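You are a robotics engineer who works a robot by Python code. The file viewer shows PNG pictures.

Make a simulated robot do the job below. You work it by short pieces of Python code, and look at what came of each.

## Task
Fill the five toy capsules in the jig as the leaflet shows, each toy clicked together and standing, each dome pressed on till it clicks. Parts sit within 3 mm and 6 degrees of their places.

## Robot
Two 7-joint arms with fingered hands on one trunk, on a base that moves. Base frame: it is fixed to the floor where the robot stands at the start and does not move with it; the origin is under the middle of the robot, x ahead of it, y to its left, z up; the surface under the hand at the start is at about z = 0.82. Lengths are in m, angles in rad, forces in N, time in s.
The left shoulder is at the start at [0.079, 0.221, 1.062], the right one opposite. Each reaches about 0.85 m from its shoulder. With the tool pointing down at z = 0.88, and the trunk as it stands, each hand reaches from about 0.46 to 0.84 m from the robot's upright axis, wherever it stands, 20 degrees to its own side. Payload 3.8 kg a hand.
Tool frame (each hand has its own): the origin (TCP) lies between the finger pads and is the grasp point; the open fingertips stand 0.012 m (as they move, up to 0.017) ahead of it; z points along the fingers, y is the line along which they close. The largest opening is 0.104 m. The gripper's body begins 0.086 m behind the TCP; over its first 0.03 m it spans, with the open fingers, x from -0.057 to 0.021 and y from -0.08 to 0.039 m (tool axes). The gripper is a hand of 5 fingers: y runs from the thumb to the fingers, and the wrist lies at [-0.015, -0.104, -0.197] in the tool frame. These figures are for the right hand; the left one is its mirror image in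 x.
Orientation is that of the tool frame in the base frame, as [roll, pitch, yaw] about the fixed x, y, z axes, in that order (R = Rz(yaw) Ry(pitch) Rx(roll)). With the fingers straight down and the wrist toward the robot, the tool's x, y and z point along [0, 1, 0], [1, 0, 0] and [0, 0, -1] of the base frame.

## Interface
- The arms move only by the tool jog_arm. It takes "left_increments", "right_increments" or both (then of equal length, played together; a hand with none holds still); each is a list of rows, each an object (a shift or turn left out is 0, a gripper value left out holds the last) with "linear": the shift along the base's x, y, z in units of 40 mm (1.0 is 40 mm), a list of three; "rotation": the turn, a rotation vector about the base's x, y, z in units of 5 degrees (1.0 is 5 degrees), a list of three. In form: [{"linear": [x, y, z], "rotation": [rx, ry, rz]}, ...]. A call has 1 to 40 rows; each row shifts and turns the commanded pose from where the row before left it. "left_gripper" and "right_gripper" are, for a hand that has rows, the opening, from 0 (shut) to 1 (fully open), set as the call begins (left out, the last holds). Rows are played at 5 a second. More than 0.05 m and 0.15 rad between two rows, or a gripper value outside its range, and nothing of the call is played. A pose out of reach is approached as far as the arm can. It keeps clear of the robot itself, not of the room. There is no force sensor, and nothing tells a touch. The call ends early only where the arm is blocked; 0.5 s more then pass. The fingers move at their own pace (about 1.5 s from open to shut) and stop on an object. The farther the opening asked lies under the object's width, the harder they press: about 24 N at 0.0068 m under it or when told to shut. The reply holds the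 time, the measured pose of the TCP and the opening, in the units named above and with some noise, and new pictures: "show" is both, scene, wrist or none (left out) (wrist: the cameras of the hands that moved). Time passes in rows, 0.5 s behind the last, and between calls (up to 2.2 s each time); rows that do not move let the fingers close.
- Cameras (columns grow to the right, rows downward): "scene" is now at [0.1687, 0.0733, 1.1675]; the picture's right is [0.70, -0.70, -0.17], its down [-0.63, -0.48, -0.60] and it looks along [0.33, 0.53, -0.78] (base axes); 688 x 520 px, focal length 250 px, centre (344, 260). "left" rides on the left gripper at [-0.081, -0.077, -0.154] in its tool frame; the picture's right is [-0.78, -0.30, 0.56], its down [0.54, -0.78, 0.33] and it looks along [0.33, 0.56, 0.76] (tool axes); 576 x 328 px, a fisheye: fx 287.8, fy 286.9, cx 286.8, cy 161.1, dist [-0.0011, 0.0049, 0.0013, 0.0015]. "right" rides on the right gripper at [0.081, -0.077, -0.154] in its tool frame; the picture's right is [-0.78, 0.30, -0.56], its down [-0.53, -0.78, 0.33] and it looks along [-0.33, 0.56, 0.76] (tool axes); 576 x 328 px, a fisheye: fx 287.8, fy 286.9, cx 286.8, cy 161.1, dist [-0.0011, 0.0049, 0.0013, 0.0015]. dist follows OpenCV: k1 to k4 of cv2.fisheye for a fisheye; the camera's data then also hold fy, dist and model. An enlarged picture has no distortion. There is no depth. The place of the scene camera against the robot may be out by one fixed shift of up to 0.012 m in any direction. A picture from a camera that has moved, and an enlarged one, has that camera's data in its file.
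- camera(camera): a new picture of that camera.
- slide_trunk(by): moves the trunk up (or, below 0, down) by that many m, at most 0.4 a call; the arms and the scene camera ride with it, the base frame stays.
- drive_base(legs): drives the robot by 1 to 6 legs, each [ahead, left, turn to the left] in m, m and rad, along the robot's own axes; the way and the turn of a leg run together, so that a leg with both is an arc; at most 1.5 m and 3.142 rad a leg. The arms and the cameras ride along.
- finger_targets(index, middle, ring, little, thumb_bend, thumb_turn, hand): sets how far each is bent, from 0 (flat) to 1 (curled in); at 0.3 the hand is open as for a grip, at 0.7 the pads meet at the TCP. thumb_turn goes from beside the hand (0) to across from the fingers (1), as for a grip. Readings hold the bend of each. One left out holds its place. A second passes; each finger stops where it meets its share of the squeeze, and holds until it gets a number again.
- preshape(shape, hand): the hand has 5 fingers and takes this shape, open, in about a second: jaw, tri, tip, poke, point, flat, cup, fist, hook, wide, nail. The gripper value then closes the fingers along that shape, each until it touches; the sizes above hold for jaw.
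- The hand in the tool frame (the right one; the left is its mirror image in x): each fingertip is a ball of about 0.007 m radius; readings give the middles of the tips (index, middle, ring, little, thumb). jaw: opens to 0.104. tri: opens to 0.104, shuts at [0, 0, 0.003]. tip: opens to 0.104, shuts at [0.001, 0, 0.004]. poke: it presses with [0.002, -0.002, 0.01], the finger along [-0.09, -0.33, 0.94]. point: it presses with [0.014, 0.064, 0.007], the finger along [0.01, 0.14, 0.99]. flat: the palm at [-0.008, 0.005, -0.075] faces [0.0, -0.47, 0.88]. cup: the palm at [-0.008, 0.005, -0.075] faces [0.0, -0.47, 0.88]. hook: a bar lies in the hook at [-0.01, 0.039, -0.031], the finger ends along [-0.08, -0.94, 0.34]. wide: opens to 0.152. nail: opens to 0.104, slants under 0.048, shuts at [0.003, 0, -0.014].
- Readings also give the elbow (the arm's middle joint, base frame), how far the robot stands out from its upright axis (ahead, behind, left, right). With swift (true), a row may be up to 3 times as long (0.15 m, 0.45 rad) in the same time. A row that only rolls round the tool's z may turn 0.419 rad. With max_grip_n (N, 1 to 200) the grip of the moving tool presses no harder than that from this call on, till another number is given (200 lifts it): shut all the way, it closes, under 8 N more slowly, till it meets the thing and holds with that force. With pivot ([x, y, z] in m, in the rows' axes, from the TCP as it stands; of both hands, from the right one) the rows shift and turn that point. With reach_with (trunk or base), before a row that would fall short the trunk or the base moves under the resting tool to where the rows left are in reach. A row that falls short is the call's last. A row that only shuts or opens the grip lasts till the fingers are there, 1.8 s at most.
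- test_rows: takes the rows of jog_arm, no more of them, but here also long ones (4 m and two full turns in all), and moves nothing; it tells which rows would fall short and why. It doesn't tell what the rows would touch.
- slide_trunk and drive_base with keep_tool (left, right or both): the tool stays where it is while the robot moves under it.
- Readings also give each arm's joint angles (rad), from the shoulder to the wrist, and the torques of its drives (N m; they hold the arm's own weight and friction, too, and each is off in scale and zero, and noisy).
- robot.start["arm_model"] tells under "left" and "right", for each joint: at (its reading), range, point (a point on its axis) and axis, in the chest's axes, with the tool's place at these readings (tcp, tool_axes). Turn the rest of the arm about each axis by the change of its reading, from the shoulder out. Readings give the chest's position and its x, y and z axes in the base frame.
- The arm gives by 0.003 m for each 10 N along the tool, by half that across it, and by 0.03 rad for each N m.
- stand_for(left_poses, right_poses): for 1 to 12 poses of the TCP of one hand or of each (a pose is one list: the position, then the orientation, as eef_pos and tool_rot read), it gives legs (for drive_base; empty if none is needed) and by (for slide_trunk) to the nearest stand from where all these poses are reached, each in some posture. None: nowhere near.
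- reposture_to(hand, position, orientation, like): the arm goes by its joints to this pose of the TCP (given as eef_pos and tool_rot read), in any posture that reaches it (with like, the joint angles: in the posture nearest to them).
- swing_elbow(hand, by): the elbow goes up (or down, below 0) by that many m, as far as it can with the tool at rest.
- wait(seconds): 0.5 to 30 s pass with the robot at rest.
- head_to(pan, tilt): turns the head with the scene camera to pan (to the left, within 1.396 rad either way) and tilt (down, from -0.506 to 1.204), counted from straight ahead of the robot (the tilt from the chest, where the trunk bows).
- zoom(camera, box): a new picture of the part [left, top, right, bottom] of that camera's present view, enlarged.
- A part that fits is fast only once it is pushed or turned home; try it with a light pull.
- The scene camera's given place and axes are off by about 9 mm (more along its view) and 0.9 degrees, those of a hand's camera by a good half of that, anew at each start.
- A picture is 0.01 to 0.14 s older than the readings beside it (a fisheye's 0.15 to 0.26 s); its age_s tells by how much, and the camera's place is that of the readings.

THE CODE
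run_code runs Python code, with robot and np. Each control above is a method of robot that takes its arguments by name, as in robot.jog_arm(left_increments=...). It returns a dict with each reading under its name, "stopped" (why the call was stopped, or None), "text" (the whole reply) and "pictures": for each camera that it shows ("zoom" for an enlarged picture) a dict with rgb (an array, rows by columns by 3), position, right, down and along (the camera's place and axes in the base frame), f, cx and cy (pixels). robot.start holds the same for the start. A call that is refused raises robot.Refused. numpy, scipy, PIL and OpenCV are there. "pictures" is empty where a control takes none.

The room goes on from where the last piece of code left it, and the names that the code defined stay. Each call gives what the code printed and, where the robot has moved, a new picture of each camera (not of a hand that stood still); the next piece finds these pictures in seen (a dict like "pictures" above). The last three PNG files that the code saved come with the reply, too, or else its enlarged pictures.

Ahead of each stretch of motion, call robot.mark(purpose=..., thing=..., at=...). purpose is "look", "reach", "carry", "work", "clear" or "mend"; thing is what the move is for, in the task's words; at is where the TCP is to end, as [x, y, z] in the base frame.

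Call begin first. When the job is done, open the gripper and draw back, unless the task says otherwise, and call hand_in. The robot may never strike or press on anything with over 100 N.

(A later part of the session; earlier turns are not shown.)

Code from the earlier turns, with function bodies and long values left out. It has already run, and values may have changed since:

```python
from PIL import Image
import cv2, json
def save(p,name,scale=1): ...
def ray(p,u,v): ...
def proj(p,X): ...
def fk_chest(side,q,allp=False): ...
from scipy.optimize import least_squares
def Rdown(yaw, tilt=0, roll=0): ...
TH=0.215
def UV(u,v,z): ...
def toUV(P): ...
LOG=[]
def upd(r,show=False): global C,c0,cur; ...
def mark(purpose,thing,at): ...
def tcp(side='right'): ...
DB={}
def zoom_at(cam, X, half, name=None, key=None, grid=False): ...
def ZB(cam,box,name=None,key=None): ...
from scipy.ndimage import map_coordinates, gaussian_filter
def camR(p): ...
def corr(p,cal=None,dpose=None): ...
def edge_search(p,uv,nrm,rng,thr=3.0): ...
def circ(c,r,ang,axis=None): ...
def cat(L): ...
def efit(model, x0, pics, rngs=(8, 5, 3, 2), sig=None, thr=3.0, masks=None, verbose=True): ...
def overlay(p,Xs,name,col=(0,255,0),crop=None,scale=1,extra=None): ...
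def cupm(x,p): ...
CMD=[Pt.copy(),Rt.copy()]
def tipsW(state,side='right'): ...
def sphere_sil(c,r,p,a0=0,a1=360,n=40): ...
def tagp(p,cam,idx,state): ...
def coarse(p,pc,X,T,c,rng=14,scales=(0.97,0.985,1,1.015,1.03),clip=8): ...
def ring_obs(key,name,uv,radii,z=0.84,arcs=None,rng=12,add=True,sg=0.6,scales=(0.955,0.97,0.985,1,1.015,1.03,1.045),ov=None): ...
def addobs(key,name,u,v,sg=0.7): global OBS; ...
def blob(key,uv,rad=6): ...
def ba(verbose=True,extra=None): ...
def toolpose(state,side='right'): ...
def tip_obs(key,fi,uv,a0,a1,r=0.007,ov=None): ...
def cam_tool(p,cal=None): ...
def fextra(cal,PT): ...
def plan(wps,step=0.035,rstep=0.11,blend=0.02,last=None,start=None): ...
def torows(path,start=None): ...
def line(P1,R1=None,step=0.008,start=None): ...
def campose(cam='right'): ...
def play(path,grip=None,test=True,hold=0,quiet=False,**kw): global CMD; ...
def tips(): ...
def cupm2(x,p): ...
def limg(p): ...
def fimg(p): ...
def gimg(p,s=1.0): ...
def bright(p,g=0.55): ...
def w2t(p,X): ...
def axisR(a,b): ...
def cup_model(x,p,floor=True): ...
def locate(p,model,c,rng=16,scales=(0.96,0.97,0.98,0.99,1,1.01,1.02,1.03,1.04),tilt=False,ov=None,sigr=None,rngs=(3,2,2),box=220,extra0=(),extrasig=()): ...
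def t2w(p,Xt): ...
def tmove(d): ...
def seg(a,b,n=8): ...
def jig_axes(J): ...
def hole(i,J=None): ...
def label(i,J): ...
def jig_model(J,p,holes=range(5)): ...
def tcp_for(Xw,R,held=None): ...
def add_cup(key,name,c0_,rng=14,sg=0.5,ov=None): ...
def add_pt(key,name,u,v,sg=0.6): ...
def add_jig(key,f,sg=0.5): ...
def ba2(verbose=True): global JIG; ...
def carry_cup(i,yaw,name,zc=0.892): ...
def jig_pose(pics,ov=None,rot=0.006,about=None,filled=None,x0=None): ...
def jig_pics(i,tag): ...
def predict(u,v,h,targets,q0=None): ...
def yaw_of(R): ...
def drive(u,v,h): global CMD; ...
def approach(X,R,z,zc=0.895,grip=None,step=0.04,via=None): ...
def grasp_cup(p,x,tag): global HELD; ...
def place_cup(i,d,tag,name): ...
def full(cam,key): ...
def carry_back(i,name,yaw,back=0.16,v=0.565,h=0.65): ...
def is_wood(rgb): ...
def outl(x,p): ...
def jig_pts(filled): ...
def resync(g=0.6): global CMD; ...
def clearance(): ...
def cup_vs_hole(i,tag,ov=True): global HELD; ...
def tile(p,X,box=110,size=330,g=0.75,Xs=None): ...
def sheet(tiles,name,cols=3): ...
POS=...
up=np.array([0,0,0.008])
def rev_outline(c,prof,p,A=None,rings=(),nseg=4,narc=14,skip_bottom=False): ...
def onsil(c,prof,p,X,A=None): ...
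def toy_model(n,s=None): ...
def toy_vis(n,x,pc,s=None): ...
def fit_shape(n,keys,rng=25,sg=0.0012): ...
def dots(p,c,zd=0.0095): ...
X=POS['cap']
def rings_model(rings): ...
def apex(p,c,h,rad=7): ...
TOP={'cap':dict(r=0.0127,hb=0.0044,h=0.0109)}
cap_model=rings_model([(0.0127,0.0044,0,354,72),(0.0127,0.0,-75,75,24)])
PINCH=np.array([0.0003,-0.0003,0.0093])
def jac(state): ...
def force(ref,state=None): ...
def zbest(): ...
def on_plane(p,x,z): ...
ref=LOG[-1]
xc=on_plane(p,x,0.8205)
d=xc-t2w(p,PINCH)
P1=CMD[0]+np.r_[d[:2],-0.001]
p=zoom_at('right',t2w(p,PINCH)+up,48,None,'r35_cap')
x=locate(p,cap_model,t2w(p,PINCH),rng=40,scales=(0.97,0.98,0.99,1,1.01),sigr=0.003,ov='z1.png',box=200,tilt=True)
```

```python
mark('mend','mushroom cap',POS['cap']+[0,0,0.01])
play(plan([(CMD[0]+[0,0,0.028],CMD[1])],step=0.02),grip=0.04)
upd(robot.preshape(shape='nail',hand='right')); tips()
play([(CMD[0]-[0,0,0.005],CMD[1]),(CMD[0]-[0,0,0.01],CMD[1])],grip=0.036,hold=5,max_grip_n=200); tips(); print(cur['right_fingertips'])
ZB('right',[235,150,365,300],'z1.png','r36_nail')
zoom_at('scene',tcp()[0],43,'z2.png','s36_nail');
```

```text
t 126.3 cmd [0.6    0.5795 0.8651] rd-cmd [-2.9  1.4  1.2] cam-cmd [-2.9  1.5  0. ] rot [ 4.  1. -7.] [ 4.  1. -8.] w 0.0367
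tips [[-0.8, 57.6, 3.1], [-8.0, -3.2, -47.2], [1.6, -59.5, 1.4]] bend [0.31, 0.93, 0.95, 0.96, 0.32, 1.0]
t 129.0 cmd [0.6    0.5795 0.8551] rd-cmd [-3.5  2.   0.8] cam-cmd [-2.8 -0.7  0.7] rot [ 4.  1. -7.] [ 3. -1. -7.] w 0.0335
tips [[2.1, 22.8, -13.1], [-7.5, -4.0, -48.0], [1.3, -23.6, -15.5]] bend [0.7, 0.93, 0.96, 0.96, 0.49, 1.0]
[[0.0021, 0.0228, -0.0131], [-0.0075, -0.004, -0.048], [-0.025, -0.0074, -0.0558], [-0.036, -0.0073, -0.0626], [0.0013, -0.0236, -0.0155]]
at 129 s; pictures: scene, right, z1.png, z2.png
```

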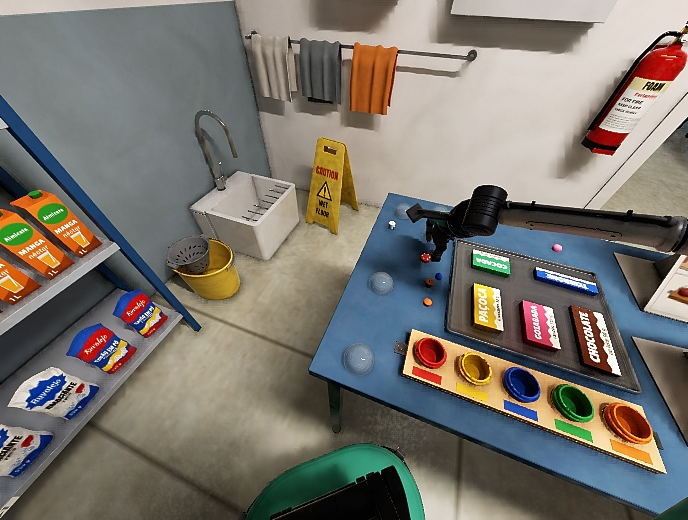

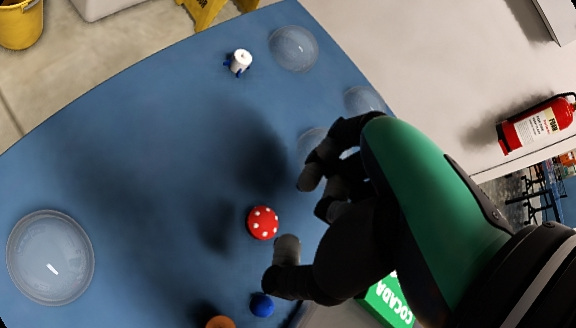

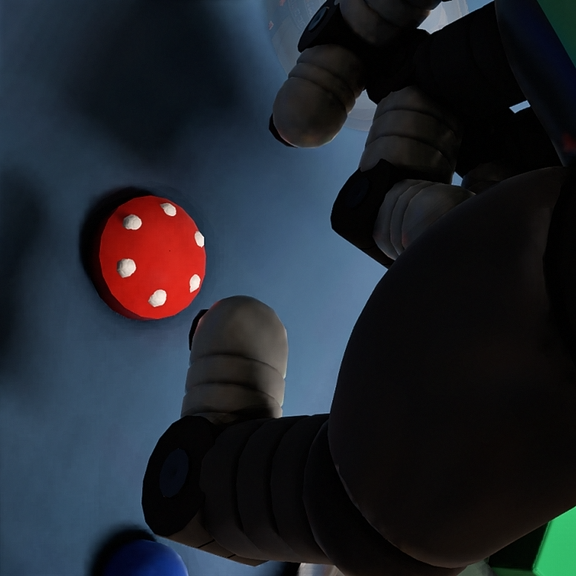

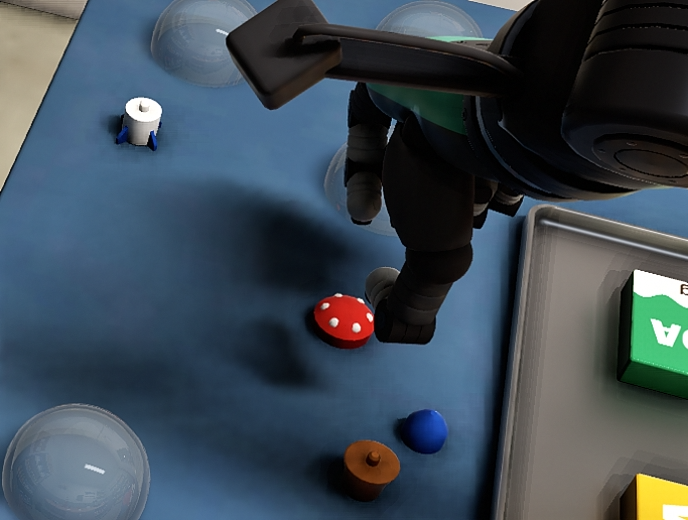

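```python
pt=ZB('right',[258,215,318,275],None,'r36_th'); pi=ZB('right',[280,150,340,210],None,'r36_idx')
def ball(p,fi,uv,a0,a1,r):
    ct=cam_tool(p); T=np.array(p['state']['right_fingertips'][fi]); o,d=ray(ct,*uv); c=o+d*np.linalg.norm(T-o)
    q=dict(p); q.update({k:ct[k] for k in('position','right','down','along','fixed')}); e1=np.cross(d,[0,0,1]);e1/=np.linalg.norm(e1);e2=np.cross(d,e1)
    m=lambda x,pp: sphere_sil(c+e1*x[0]+e2*x[1],x[2],pp,a0,a1); x=efit(m,[0,0,r],[q],rngs=(8,5,3,2),sig=[1,1,0.0003]); return c+e1*x[0]+e2*x[1],x[2],q
tl=[]
for p_,fi,a0,a1,r_ in ((pt,4,210,350,0.0075),(pi,0,0,200,0.007)):
    c,rr,q=ball(p_,fi,proj(cam_tool(p_),p_['state']['right_fingertips'][fi])[0],a0,a1,r_); print(c*1e3,rr,proj(q,c))
    u,v=proj(q,c)[0]; print('crop origin',int(u-130),int(v-130))
    tl.append(overlay(bright(q,0.5),sphere_sil(c,rr,q)[0],None,crop=(int(u-130),int(v-130),int(u-130)+260,int(v-130)+260),scale=2.5))
sheet(tl,'z1.png',2)
save(bright(DB['s36_nail'],0.5),'z2.png')
Image.open('z2.png').crop((300,100,500,370)).resize((700,945),Image.BICUBIC).save('z2.png')
```

```text
fit n 43 med 0.51 in1px 0.79
[  1.1933 -23.5365 -15.584 ] 0.007477104857175424 [[288.1002 289.458 ]]
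crop origin 158 159
fit n 24 med 0.58 in1px 0.71
[  1.8981  22.8927 -13.2759] 0.006980223182564292 [[258.949  296.9237]]
crop origin 128 166
at 129 s; pictures: z1.png, z2.png
```

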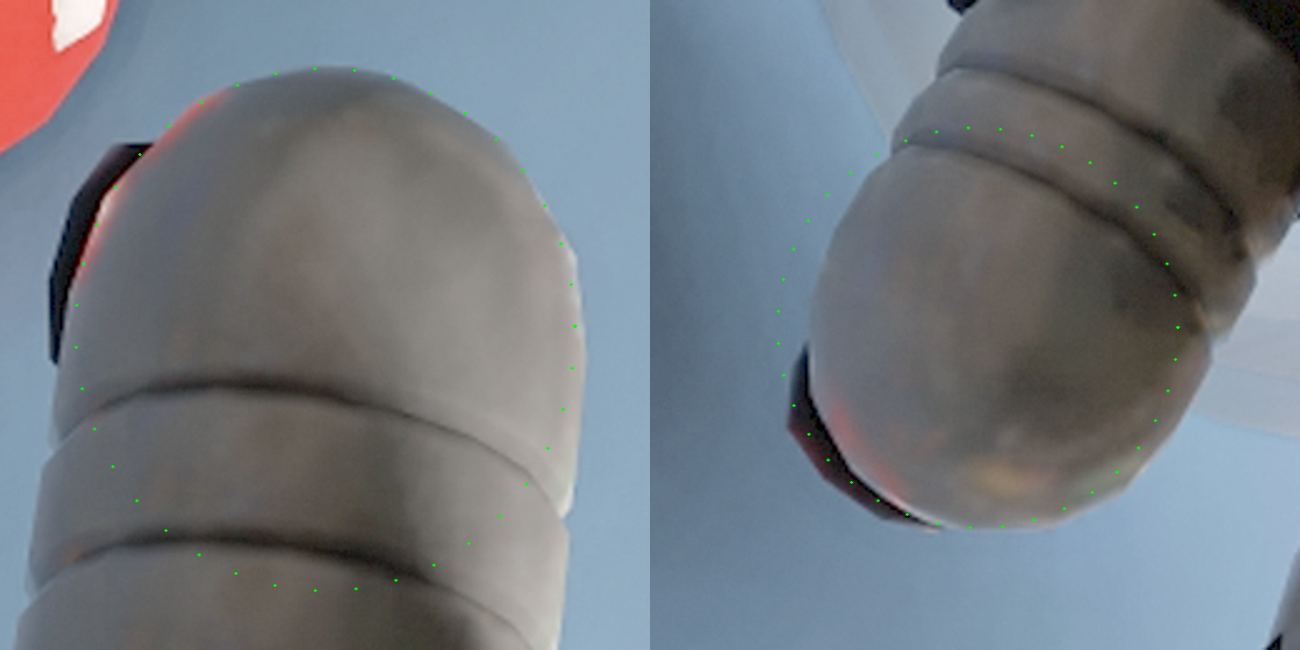

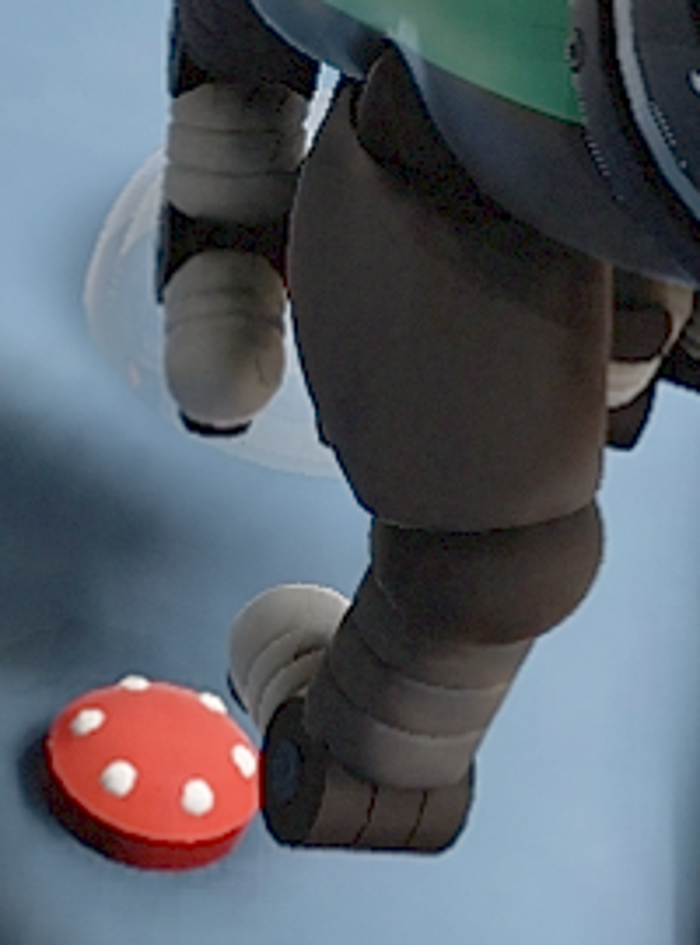

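```python
def onx(p,uv,xx):
    o,d=ray(cam_tool(p),*uv); return (o+d*(xx-o[0])/d[0])*1e3
for w in (0.0035,0.0045): print('thumb nail corner',onx(pt,(206,217),0.0012+w),'rear',onx(pt,(178,275),0.0012+w+0.0005))
for w in (0.003,0.004): print('index nail corners',onx(pi,(183,336),0.0019+w),onx(pi,(242,377),0.0019-w))
p=DB['r3_th']; print('jaw thumb',p['state']['right_fingertips'][4],[onx(p,uv,-0.0003+s*0.0045) for uv,s in (((181,440),1),((275,456),-1),((187,415),1))])
p=DB['r36_nail']; print(onx(p,(175,473),0.0012+0.008),onx(p,(320,20),0.002+0.007))
```

```text
thumb nail corner [  4.7    -18.1555  -5.8463] rear [  5.2    -23.2233  -5.5356]
thumb nail corner [  5.7    -18.8745  -7.7871] rear [  6.2    -23.8806  -7.4931]
index nail corners [ 4.9    18.6209 -7.8499] [-1.1    17.4254 -9.4605]
index nail corners [ 5.9    17.4202 -9.7696] [-2.1    18.5244 -7.6997]
jaw thumb [-0.0008, -0.0589, 0.002] [array([  4.2   , -69.1191,   1.8189]), array([ -4.8   , -67.4737,  -1.1959]), array([  4.2   , -66.9321,   2.4385])]
[  9.2    -47.2092 -23.113 ] [  9.      36.6606 -21.1788]
at 129 s; pictures: none, as the robot has not moved
```

```python
ZT=0.821
NAIL=np.array([0.0015,-0.0003,-0.0075])
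p=zoom_at('right',X+up,48,None,'r36_cap'); x=locate(p,cap_model,UV(0.597,0.580,ZT),rng=24,scales=(0.99,1,1.01),sigr=0.002)
resync(1.0)
d=x[:3]-t2w(p,NAIL); print(toUV(d))
P1=CMD[0]+np.r_[d[:2],-0.012]; P2=CMD[0]+d+[0,0,0.0035]
path=[(P1,CMD[1])]; path+=line(P2+[0,0,0.002],start=path[-1],step=0.01)+[(P2,CMD[1])]
play(path,hold=2); tips(); ref=LOG[-1]
p=zoom_at('right',X+up,48,None,'r37_cap'); x=locate(p,cap_model,t2w(p,NAIL+[0,0,0.0035]),rng=24,scales=(0.99,1,1.01),sigr=0.003,ov='z1.png',box=220)
zoom_at('scene',X+2*up,43,'z2.png','s37_cap');
```

```text
score 0.99 in 78/96 uv [0.5965 0.5803 0.8227] tool [ 1.6 -0.3 33. ]
[ 0.0001  0.0002 -0.0405]
t 130.5 cmd [0.5969 0.5804 0.8188] rd-cmd [ 0.   0.8 -0.5] cam-cmd [-1.   0.2 -1.9] rot [ 4.  1. -7.] [ 2. -1. -8.] w 0.0362
tips [[2.3, 24.9, -13.4], [-8.9, -4.4, -47.0], [1.8, -26.5, -15.3]] bend [0.67, 0.93, 0.95, 0.96, 0.46, 1.0]
score 0.96 in 78/96 uv [0.5955 0.5814 0.8202] tool [ 0.9 -0.2 -3.3]
at 131 s; pictures: scene, right, z1.png, z2.png
```

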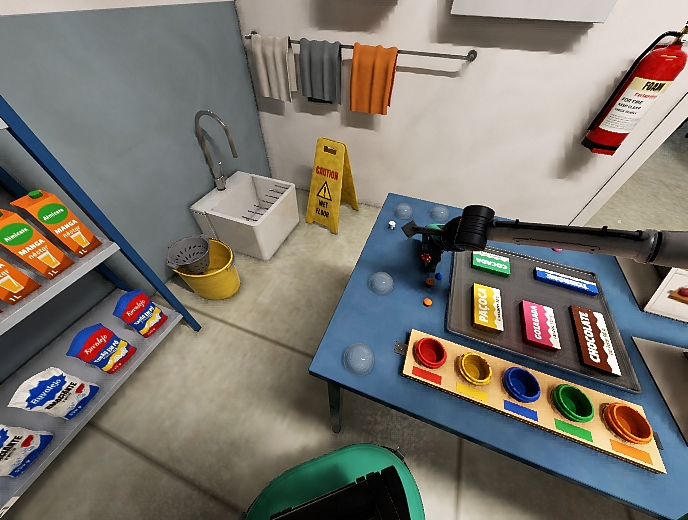

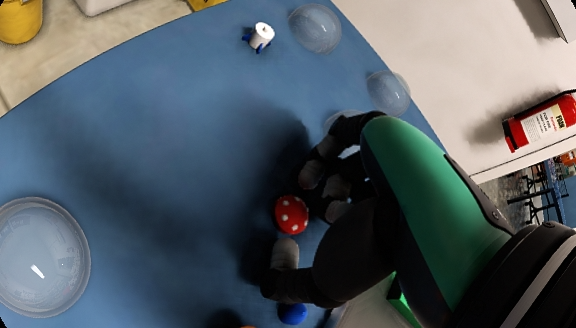

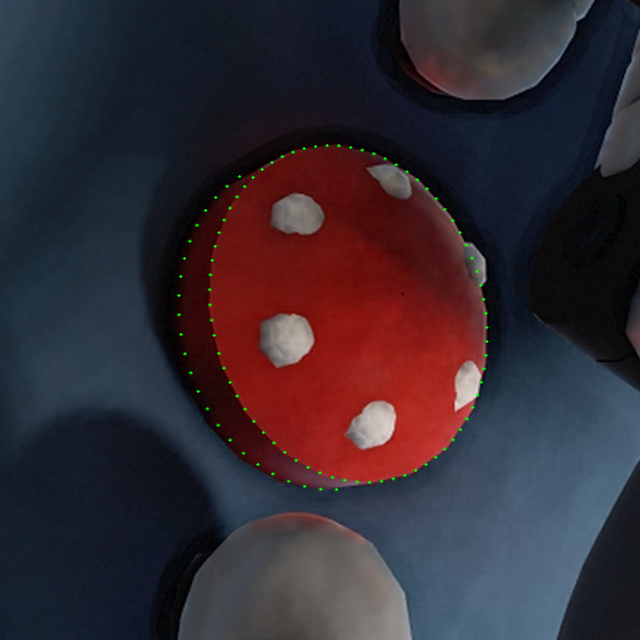

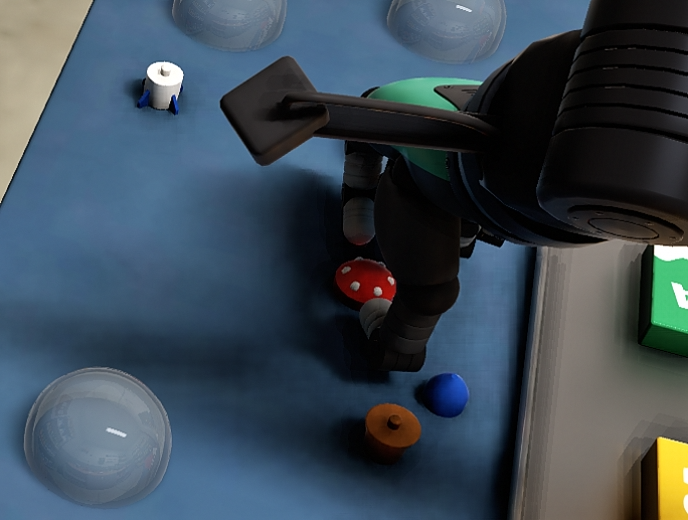

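```python
d=x[:3]-t2w(p,[0.0018,-0.0006,-0.0033]); P1=CMD[0]+np.r_[d[:2],-0.002]
play([(P1,CMD[1]),(P1-[0,0,0.0025],CMD[1])],hold=2); tips(); force(ref); force(LOG[-4])
p=zoom_at('right',X+up,48,None,'r38_cap'); x=locate(p,cap_model,t2w(p,NAIL),rng=24,scales=(0.99,1,1.01),sigr=0.003,ov='z1.png',box=220)
```

```text
t 131.4 cmd [0.5976 0.5796 0.8143] rd-cmd [-1.5  1.  -1.2] cam-cmd [-0.7 -0.2 -1.1] rot [ 4.  1. -7.] [ 3. -2. -8.] w 0.0362
tips [[2.3, 24.9, -13.4], [-8.9, -4.4, -47.0], [1.8, -26.5, -15.3]] bend [0.67, 0.93, 0.95, 0.96, 0.46, 1.0]
dtau [ 0.34  0.39 -0.25  0.28  0.04 -0.06 -0.03] force on hand N [ 0.9  0.7 -1. ]
dtau [ 0.37  0.33 -0.59  0.31  0.06 -0.11 -0.01] force on hand N [ 0.9  0.7 -0.6]
score 0.96 in 79/96 uv [0.5955 0.5811 0.8221] tool [ 2.  -0.8 -8.9]
at 131 s; pictures: scene, right, z1.png
```

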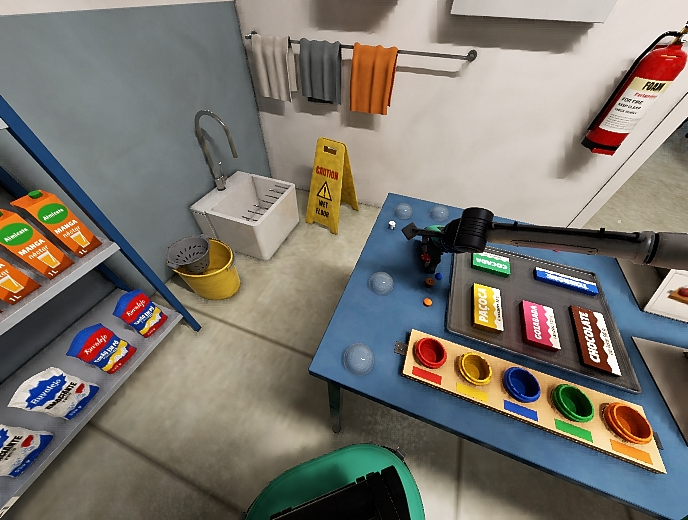

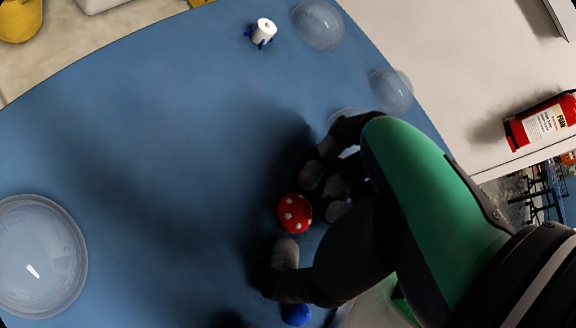

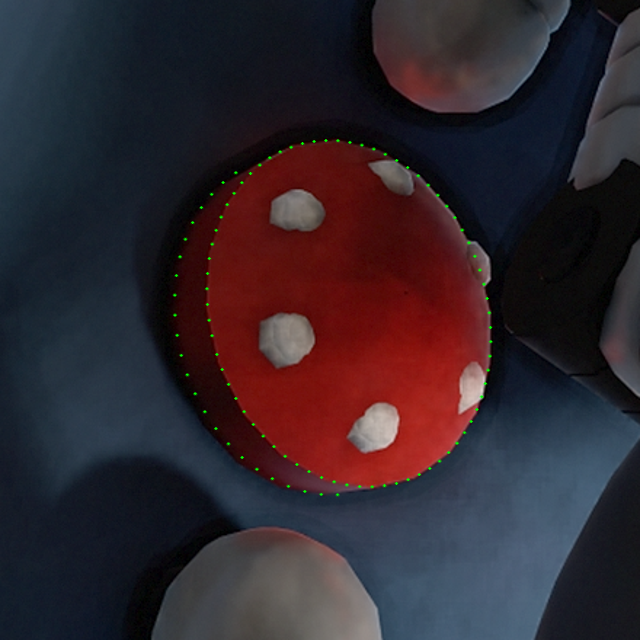

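```python
ref=LOG[-1]
play([(CMD[0]-[0,0,0.003],CMD[1])],hold=2); tips(); force(ref); force(LOG[-3])
p=zoom_at('right',X+up,48,None,'r39_cap'); x=locate(p,cap_model,t2w(p,NAIL-[0,0,0.003]),rng=24,scales=(0.99,1,1.01),sigr=0.003,ov='z1.png',box=220)
```

```text
t 132.1 cmd [0.5976 0.5796 0.8113] rd-cmd [-0.3  1.   1.7] cam-cmd [0.7 1.3 1. ] rot [ 6. -1. -7.] [ 6. -0. -8.] w 0.0368
tips [[2.3, 24.9, -13.4], [-8.9, -4.4, -47.0], [1.8, -26.5, -15.3]] bend [0.68, 0.93, 0.95, 0.96, 0.46, 1.0]
dtau [-1.7   0.52 -1.87 -0.22  0.5  -0.16 -0.06] force on hand N [0.8 0.6 3.6]
dtau [-1.36  0.91 -2.12  0.06  0.54 -0.22 -0.09] force on hand N [1.8 1.3 2.6]
score 0.96 in 79/96 uv [0.597  0.5824 0.8215] tool [ 1.8 -0.8 -9.2]
at 132 s; pictures: scene, z1.png
```

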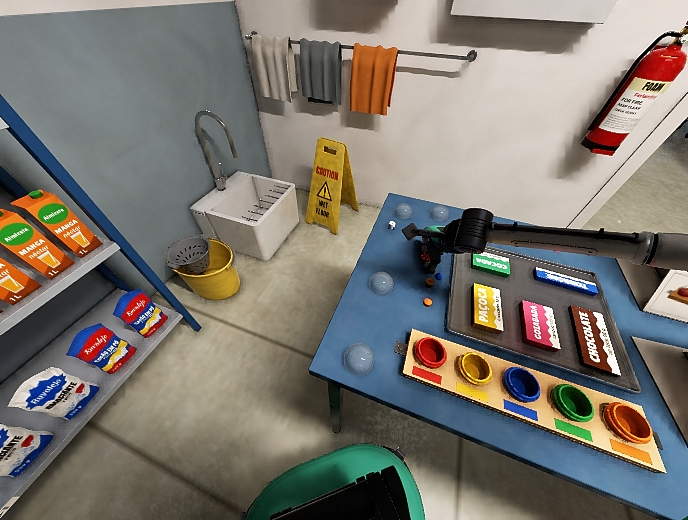

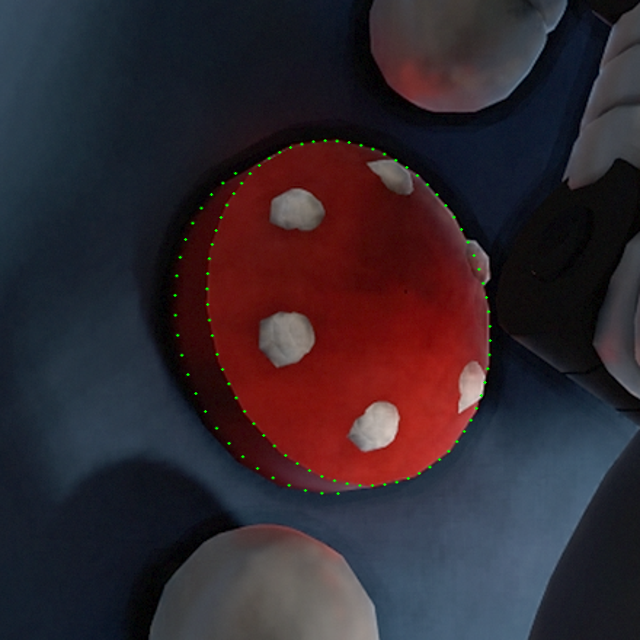

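```python
NAIL=np.array([0.0018,-0.0006,-0.009])
play([],grip=0.0,hold=1,max_grip_n=5); tips(); force(ref)
p=zoom_at('right',X+up,48,None,'r40_cap'); x=locate(p,cap_model,t2w(p,NAIL),rng=24,scales=(0.99,1,1.01),sigr=0.003,ov='z1.png',box=220,tilt=True)
mark('carry','mushroom cap',POS['stem']+[0,0,0.005])
play([(CMD[0]+[0,0,0.006],CMD[1]),(CMD[0]+[0,0,0.013],CMD[1])],hold=2); tips()
p=zoom_at('right',t2w(p,NAIL)+2*up,48,None,'r41_cap'); x=locate(p,cap_model,t2w(p,NAIL),rng=40,scales=(0.97,0.98,0.99,1,1.01),sigr=0.003,ov='z2.png',box=220,tilt=True)
zoom_at('scene',X+2*up,43,'z3.png','s41_cap');
```

```text
t 132.8 cmd [0.5976 0.5796 0.8113] rd-cmd [0.1 0.6 1.5] cam-cmd [0.9 1.  0.8] rot [ 6. -1. -7.] [ 6. -1. -9.] w 0.0271
tips [[2.9, 18.2, -14.5], [-8.9, -4.4, -47.0], [2.2, -21.4, -14.5]] bend [0.72, 0.93, 0.95, 0.96, 0.5, 1.0]
dtau [-2.04 -0.4  -2.   -0.45  0.47 -0.11 -0.07] force on hand N [ 0.  -0.1  5.2]
score 0.90 in 76/96 uv [0.5965 0.5821 0.8211] tool [ 2.  -1.5 -9. ] tilt deg [-0.1 -0.1]
t 134.1 cmd [0.5976 0.5796 0.8243] rd-cmd [ 0.6  1.1 -0.4] cam-cmd [ 0.8  0.  -1.9] rot [ 4.  1. -7.] [ 3. -1. -7.] w 0.02
tips [[1.8, 16.8, -15.0], [-8.5, -3.4, -56.5], [1.5, -17.3, -15.5]] bend [0.72, 0.99, 1.0, 1.0, 0.5, 1.0]
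score 0.71 in 61/96 uv [0.5967 0.5817 0.8307] tool [ 2.5 -1.  -8.3] tilt deg [-1.   0.8]
at 134 s; pictures: scene, right, z1.png, z2.png, z3.png
```

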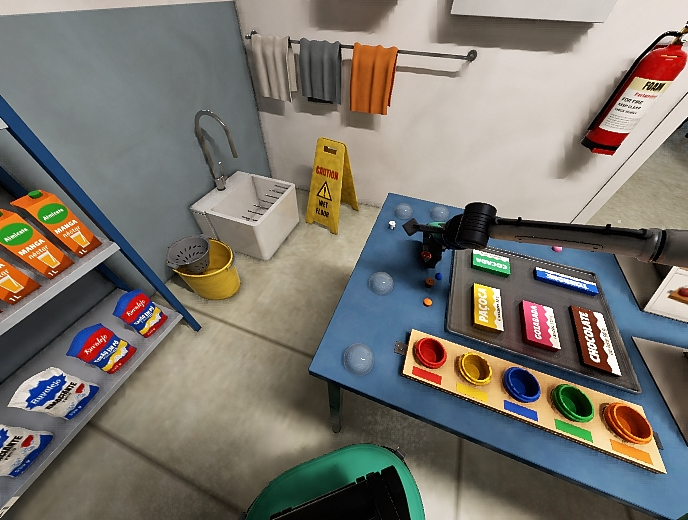

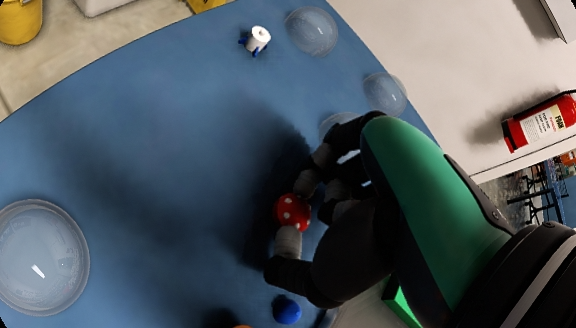

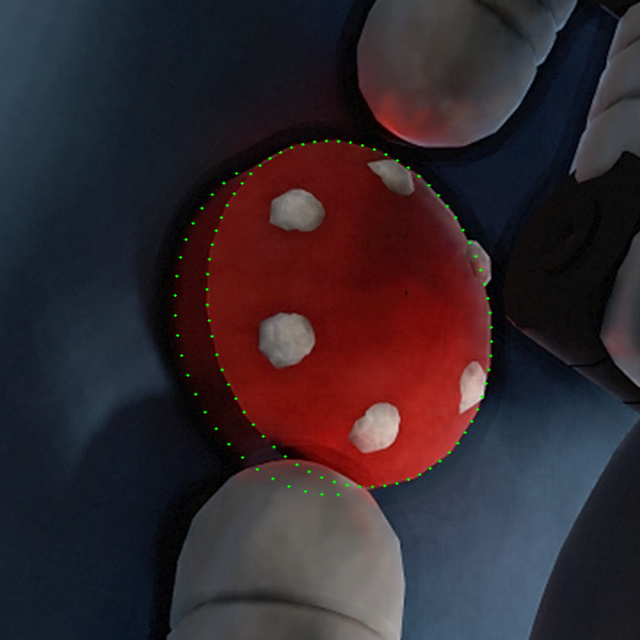

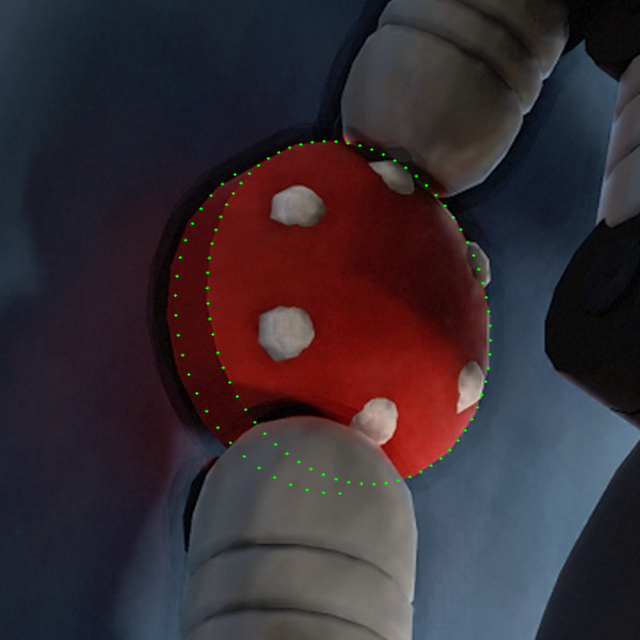

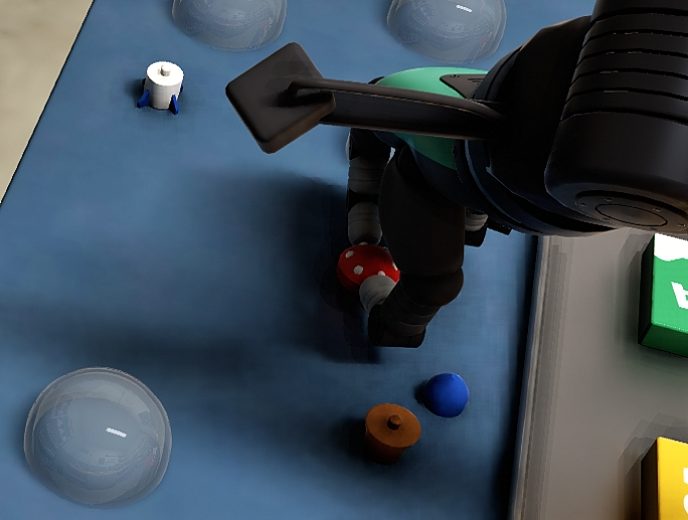

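```python
ZT=0.8205
TOP['cap']=dict(r=0.0127,hb=0.0054,h=0.0119)
cap_model=rings_model([(0.0127,0.0054,0,354,72),(0.0127,0.0,-75,75,24)])
x=locate(p,cap_model,x[:3]-[0,0,0.001],rng=6,scales=(0.99,1,1.01),sigr=0.003,tilt=True); HELD=w2t(p,x[:3])
YAW_CAP0=yaw_of(tcp()[1]); DOTS0=dots(p,x[:3]); print(DOTS0,dots(DB['r37_cap'],t2w(DB['r37_cap'],[0.0009,-0.0002,-0.0023])))
resync(1.0)
Xs=np.r_[POS['stem'][:2],ZT]; Rp=Rdown(TH-0.6); Pp=tcp_for(Xs+[0,0,0.0141+0.021],Rp)
dd=Pp-CMD[0]; dd[2]=0; dd/=np.linalg.norm(dd)
path=plan([(np.r_[CMD[0][:2],0.848]+dd*0.01,CMD[1]),(np.r_[Pp[:2],0.853]-dd*0.02,Rp),(Pp,Rp)],step=0.028,rstep=0.13)
play(path,hold=2); tips()
p=zoom_at('right',Xs+[0,0,0.025],52,'z1.png','r42')
ps=zoom_at('scene',Xs+[0,0,0.025],43,'z2.png','s42')
xt=locate(p,cap_model,t2w(p,HELD),rng=20,scales=(0.99,1,1.01),sigr=0.003,tilt=True)
```

```text
score 0.79 in 65/96 uv [0.5967 0.5817 0.8296] tool [ 2.4 -1.  -7.3] tilt deg [-1.   0.8]
(np.float64(-29.56036356242189), 4) (np.float64(-27.97382765744184), 4)
t 136.8 cmd [0.765  0.495  0.8483] rd-cmd [-0.2 -0.4  1.2] cam-cmd [-0.1 -0.2  1. ] rot [ 3. -2. -7.] [ 3. -2. -4.] w 0.0199
tips [[1.8, 16.8, -15.0], [-8.9, -3.1, -57.0], [1.5, -17.3, -15.5]] bend [0.72, 1.0, 1.0, 1.0, 0.5, 1.0]
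score 0.73 in 66/96 uv [0.7656 0.4972 0.8559] tool [ 2.3 -0.7 -6.6] tilt deg [0.3 0.9]
at 137 s; pictures: scene, right, z1.png, z2.png
```

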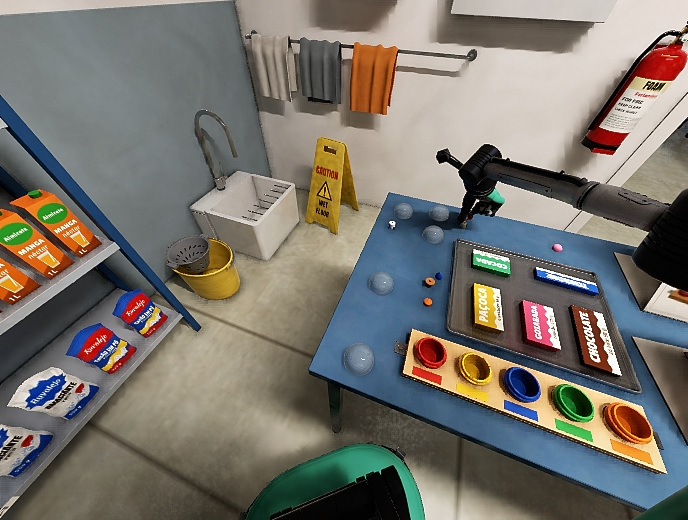

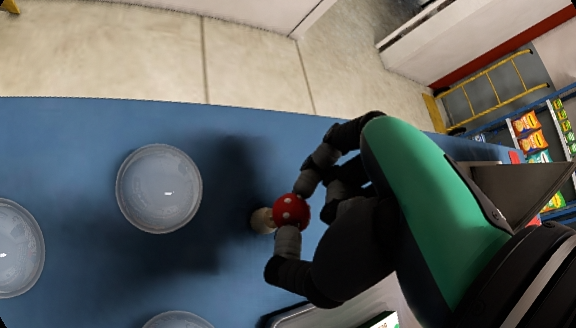

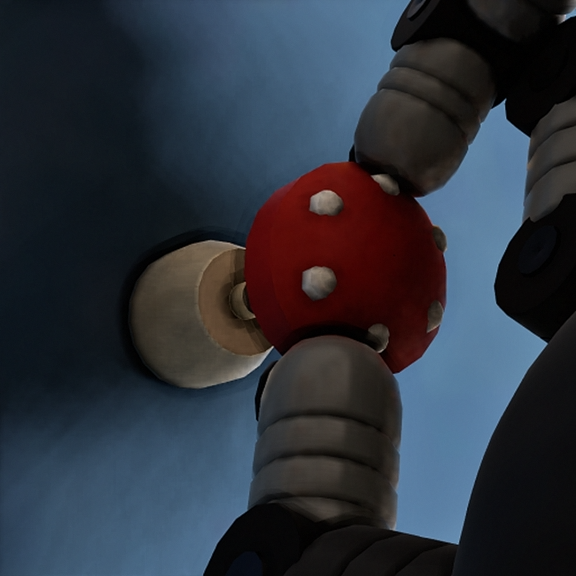

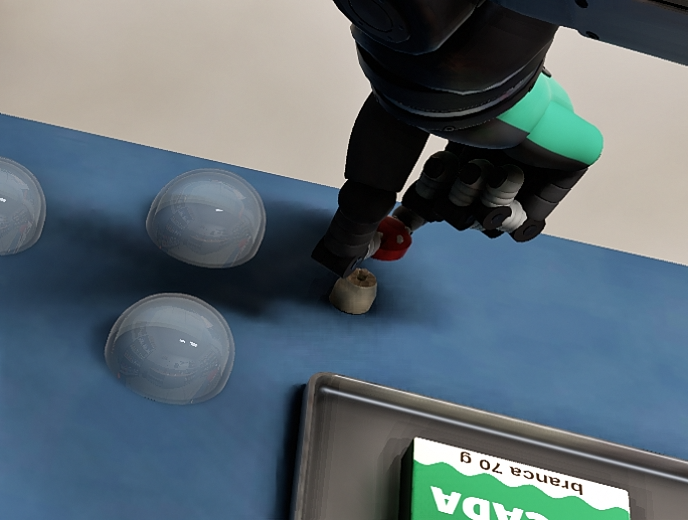

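```python
def colr(p,uv):
    H_,W_=p['rgb'].shape[:2]; 
    if '_s' not in p: p['_s']=gaussian_filter(p['rgb'].astype(np.float32),(0.7,0.7,0))
    return p['_s'][np.clip(uv[:,1].astype(int),0,H_-1),np.clip(uv[:,0].astype(int),0,W_-1)]+2
COL={'cap':lambda c:c[:,0]>2.0*c[:,1],
     'stem':lambda c:(c[:,0]>1.12*c[:,2])&(c[:,0]<1.6*c[:,1])&(c[:,0]>25),
     'nose':lambda c:(c[:,2]>2.0*c[:,1]*0.9)&(c[:,2]>2.8*c[:,0]),
     'rocket':lambda c:(c[:,0]>0.82*c[:,2])&(c[:,0]>45),
     'pink':lambda c:(c[:,0]>1.25*c[:,1]),
     'cake':lambda c:(c[:,0]>1.7*c[:,2]),
     'otop':lambda c:(c[:,0]>2.5*c[:,2]),
     'crown':lambda c:(c[:,1]>1.5*c[:,0])&(c[:,1]>1.3*c[:,2]),
     'pine':lambda c:(c[:,0]>2.0*c[:,2]),
     'black':lambda c:c[:,2]<1.35*c[:,0]}
PROF={'cap':[(12.7,0),(12.7,5.4),(8.1,10.2),(4.8,11.7)],'stem':[(9.3,0),(9.4,7.2),(7.1,14.1)],
      'nose':[(8.3,0),(8.3,5.6),(5.8,11),(1.4,14.8)],'rocket':[(8.6,0),(8.6,14.7)],'otop':[(8.4,0),(8.4,7.7),(1.5,11.5)],
      'pink':[(10.6,0),(10.6,6.6),(8.3,11.4),(4.9,13.4)],'cake':[(7.4,0),(10.4,15.5)]}
RING={'cap':[(12.7,5.4,-80,80,30)],'stem':[(7.1,14.1,-85,85,30)],'rocket':[(8.6,14.7,-90,90,30)],'otop':[(8.4,7.7,-80,80,30)],'cake':[(10.4,15.5,-90,90,30)]}
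def part_pts(n,c,pc,A=None):
    """points in the part's own frame that lie on its outline or on a sharp visible ring"""
    from scipy.spatial import ConvexHull
    A=np.eye(3) if A is None else A; prof=np.array(PROF[n])*1e-3; cam=A.T@(pc['position']-c); a0=np.arctan2(cam[1],cam[0])
    ang=np.linspace(0,2*np.pi,144,endpoint=False); S=np.vstack([circ([0,0,z],r,ang)[0] for r,z in prof]); uv=proj(pc,S@A.T+c)
    h=ConvexHull(uv).vertices; V=S[np.r_[h,h[0]]]; U=uv[np.r_[h,h[0]]]; L=np.r_[0,np.cumsum(np.linalg.norm(np.diff(U,axis=0),axis=1))]
    s=(np.arange(90)+0.5)/90*L[-1]; k=np.searchsorted(L,s)-1; t=((s-L[k])/(L[k+1]-L[k]))[:,None]; X=V[k]+(V[k+1]-V[k])*t; T=V[k+1]-V[k]; T/=np.linalg.norm(T,axis=1)[:,None]
    for r,z,b0,b1,m in RING.get(n,[]):
        x,t=circ([0,0,z*1e-3],r*1e-3,a0+np.radians(np.linspace(b0,b1,m))); X=np.vstack([X,x]);T=np.vstack([T,t])
    return X,T
def part_edges(n,c,A,p,pc,rng,lowcut=0.0):
    X,T=part_pts(n,c,pc,A); W=X@A.T+c; uv=proj(pc,W); t=proj(pc,W+1e-4*T@A.T)-uv; t/=np.linalg.norm(t,axis=1)[:,None]+1e-12; nn=np.c_[-t[:,1],t[:,0]]
    cu=proj(pc,c+A[:,2]*PROF[n][-1][1]*0.5e-3)[0]; nn*=np.sign(((uv-cu)*nn).sum(1)+1e-9)[:,None]
    m,ok,g=edge_search(p,uv,nn,rng,2.0); k=3.0 if p['cam']=='right' else 2.0
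    ok&=COL[n](colr(p,m-nn*k))&(X[:,2]>=lowcut)
    out=~COL[n](colr(p,m+nn*(k+1))); out[90:]=~out[90:]; ok&=out
    return X[ok],m[ok],nn[ok]
def part_coarse(n,c,p,pc,rng):
    X,T=part_pts(n,c,pc); uv=proj(pc,X[:90]+c); cu=uv.mean(0); d=uv-cu; d/=np.linalg.norm(d,axis=1)[:,None]; k=3 if p['cam']=='right' else 2
    best=(-1,)
    for dx in range(-rng,rng+1):
        for dy in range(-rng,rng+1):
            if rng>12 and (dx%2 or dy%2): continue
            q=uv+[dx,dy]; s=(COL[n](colr(p,q-d*k))&~COL[n](colr(p,q+d*k))).mean()+0.3*COL[n](colr(p,cu+(q-cu)*0.7+np.array([dx,dy])*0.3)).mean()-1e-4*np.hypot(dx,dy)
            if s>best[0]: best=(s,dx,dy)
    o,dd=ray(pc,*(proj(pc,c)[0]+best[1:])); return o+dd*np.linalg.norm(c-o),best[0]
def fit_parts(pics,parts,tilt=(),ov='z1.png',rng=16,zsig=0.003,lowcut={}):
    """parts {name: start}; the first picture is the reference, the others get a common shift"""
    names=list(parts); pcs=[corr(p) for p in pics]; N=len(names); cs=[[part_coarse(n,np.array(parts[n]),p,pc,rng if p['cam']=='right' else 9)[0] for n in names] for p,pc in zip(pics,pcs)]
    x=np.r_[np.concatenate([np.r_[c,0,0] for c in cs[0]]),np.concatenate([np.mean(np.array(cs[j])-np.array(cs[0]),0) for j in range(1,len(pics))]) if len(pics)>1 else []]; x0=x.copy()
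    def pose(x,i,j): return x[5*i:5*i+3]+(x[5*N+3*(j-1):5*N+3*j] if j else 0),axisR(*x[5*i+3:5*i+5])
    for it,r_ in enumerate((4,3,2,2,2)):
        obs={(i,j):part_edges(n,cs[j][i] if it==0 else pose(x,i,j)[0],pose(x,i,j)[1],pics[j],pcs[j],r_,lowcut.get(n,0)) for i,n in enumerate(names) for j in range(len(pics))}
        def res(x,pr=True):
            o=[]
            for (i,j),(X,m,nn) in obs.items():
                c,A=pose(x,i,j)
                if len(X): o.append(((proj(pcs[j],X@A.T+c)-m)*nn).sum(1))
            if pr:
                for i,n in enumerate(names): o.append(np.r_[(x[5*i+2]-parts[n][2])/zsig*2,x[5*i+3:5*i+5]/(0.03 if n in tilt else 1e-5)])
                o.append((x[5*N:]-x0[5*N:])/0.004)
            return np.concatenate(o)
        x=least_squares(res,x,loss='cauchy' if it else 'soft_l1',f_scale=0.8,x_scale=1e-3).x
    out={}
    for i,n in enumerate(names):
        out[n]=x[5*i:5*i+5]; s='%s pts %s uv %s'%(n,[len(obs[i,j][0]) for j in range(len(pics))],toUV(x[5*i:5*i+3]))
        if pics[0]['cam']=='right': s+=' tool %s'%(w2t(pics[0],x[5*i:5*i+3])*1e3).round(1)
        if n in tilt: s+=' tilt %s'%np.degrees(x[5*i+3:5*i+5]).round(1)
        print(s)
    print('  med px',np.median(np.abs(res(x,False))).round(2))
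    if ov:
        tl=[]
        for j,(p,pc) in enumerate(zip(pics,pcs)):
            W=np.vstack([obs[i,j][0]@pose(x,i,j)[1].T+pose(x,i,j)[0] for i in range(N)]); uv=proj(pc,W); mid=(uv.max(0)+uv.min(0))/2; b=int(np.ptp(uv,axis=0).max()*0.65)+5
            im=overlay(bright(p,0.55),W,None,crop=(int(mid[0]-b),int(mid[1]-b),int(mid[0]-b)+2*b,int(mid[1]-b)+2*b),scale=560/(2*b)); tl.append(cv2.resize(im,(560,560)))
        sheet(tl,ov,len(tl))
    return out
for pics in ([p],[p,ps]):
    o=fit_parts(pics,{'cap':xt[:3],'stem':Xs},tilt=('cap',)); print('cap - stem',(toUV(o['cap'][:3]-o['stem'][:3])*1e3).round(2))
```

```text
cap pts [75] uv [0.7656 0.497  0.8558] tool [ 2.2 -0.7 -6.4] tilt [0.1 1. ]
stem pts [83] uv [0.7661 0.4981 0.8224] tool [ 3.3 -0.9 27. ]
  med px 0.49
cap - stem [-0.48 -1.06 33.34]
cap pts [76, 54] uv [0.7655 0.4976 0.8565] tool [ 2.6 -1.1 -7.1] tilt [0.7 1. ]
stem pts [82, 85] uv [0.7662 0.4975 0.8213] tool [ 2.8 -0.4 28.1]
  med px 0.4
cap - stem [-0.67  0.13 35.18]
at 137 s; pictures: z1.png
```

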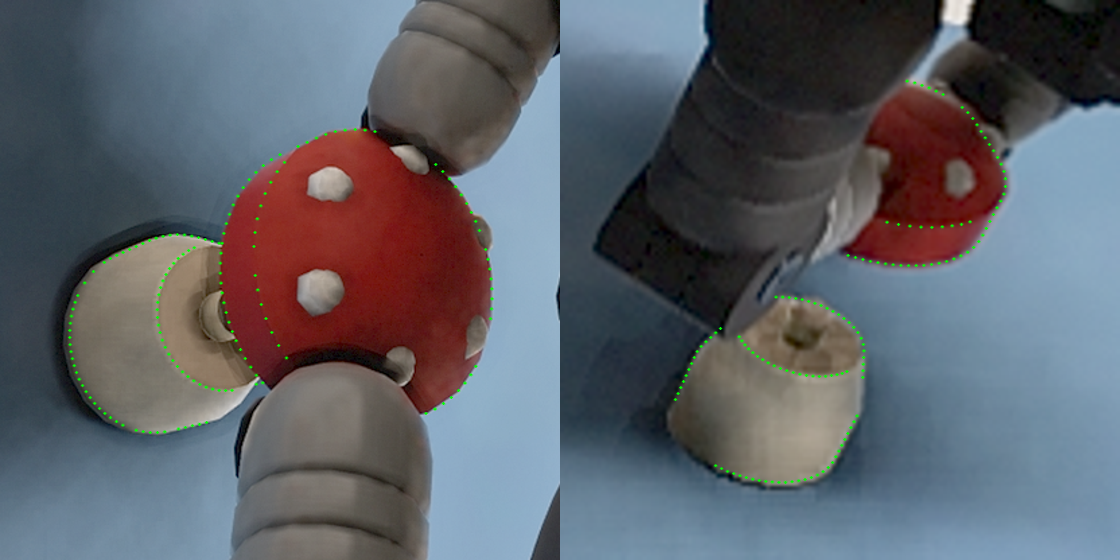

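```python
def align(top,body,tag,o=None,ov='z1.png',scene=True):
    global HELD
    Xb=o[body][:3] if o else np.r_[POS[body][:2],ZT]
    p=zoom_at('right',(t2w(DB['r42'],HELD) if False else tcp()[0]+tcp()[1]@HELD),52,None,'r'+tag); pics=[p]
    if scene: pics.append(zoom_at('scene',Xb+[0,0,0.018],43,None,'s'+tag))
    o=fit_parts(pics,{top:t2w(p,HELD),body:np.r_[Xb[:2],ZT+0.0005]},tilt=(top,),ov=ov); HELD=w2t(p,o[top][:3])
    d=o[top][:3]-o[body][:3]; print(top,'-',body,(toUV(d)*1e3).round(2)); return o,d
HELD=w2t(p,o['cap'][:3]); d=o['cap'][:3]-o['stem'][:3]
mark('work','mushroom cap',CMD[0]-[0,0,0.021])
P1=CMD[0]-np.r_[d[:2],0]; dz=d[2]-0.0141-0.006
play([(P1-[0,0,dz*k],CMD[1]) for k in (0.35,0.7,0.92,1.0)],hold=3); ref=LOG[-1]
o,d=align('cap','stem','43',o)
```

```text
t 138.3 cmd [0.7656 0.4949 0.8333] rd-cmd [-0.7 -0.3  1.5] cam-cmd [-1.8 -2.5  1.8] rot [ 3. -4. -5.] [ 2. -2. -5.] w 0.0197
cap pts [77, 55] uv [0.7643 0.4945 0.8415] tool [ 2.  -0.8 -6.4] tilt [0.1 0.7]
stem pts [29, 35] uv [0.7646 0.4955 0.8198] tool [ 3.  -1.1 15.3]
  med px 0.32
cap - stem [-0.38 -0.98 21.7 ]
at 138 s; pictures: scene, right, z1.png
```

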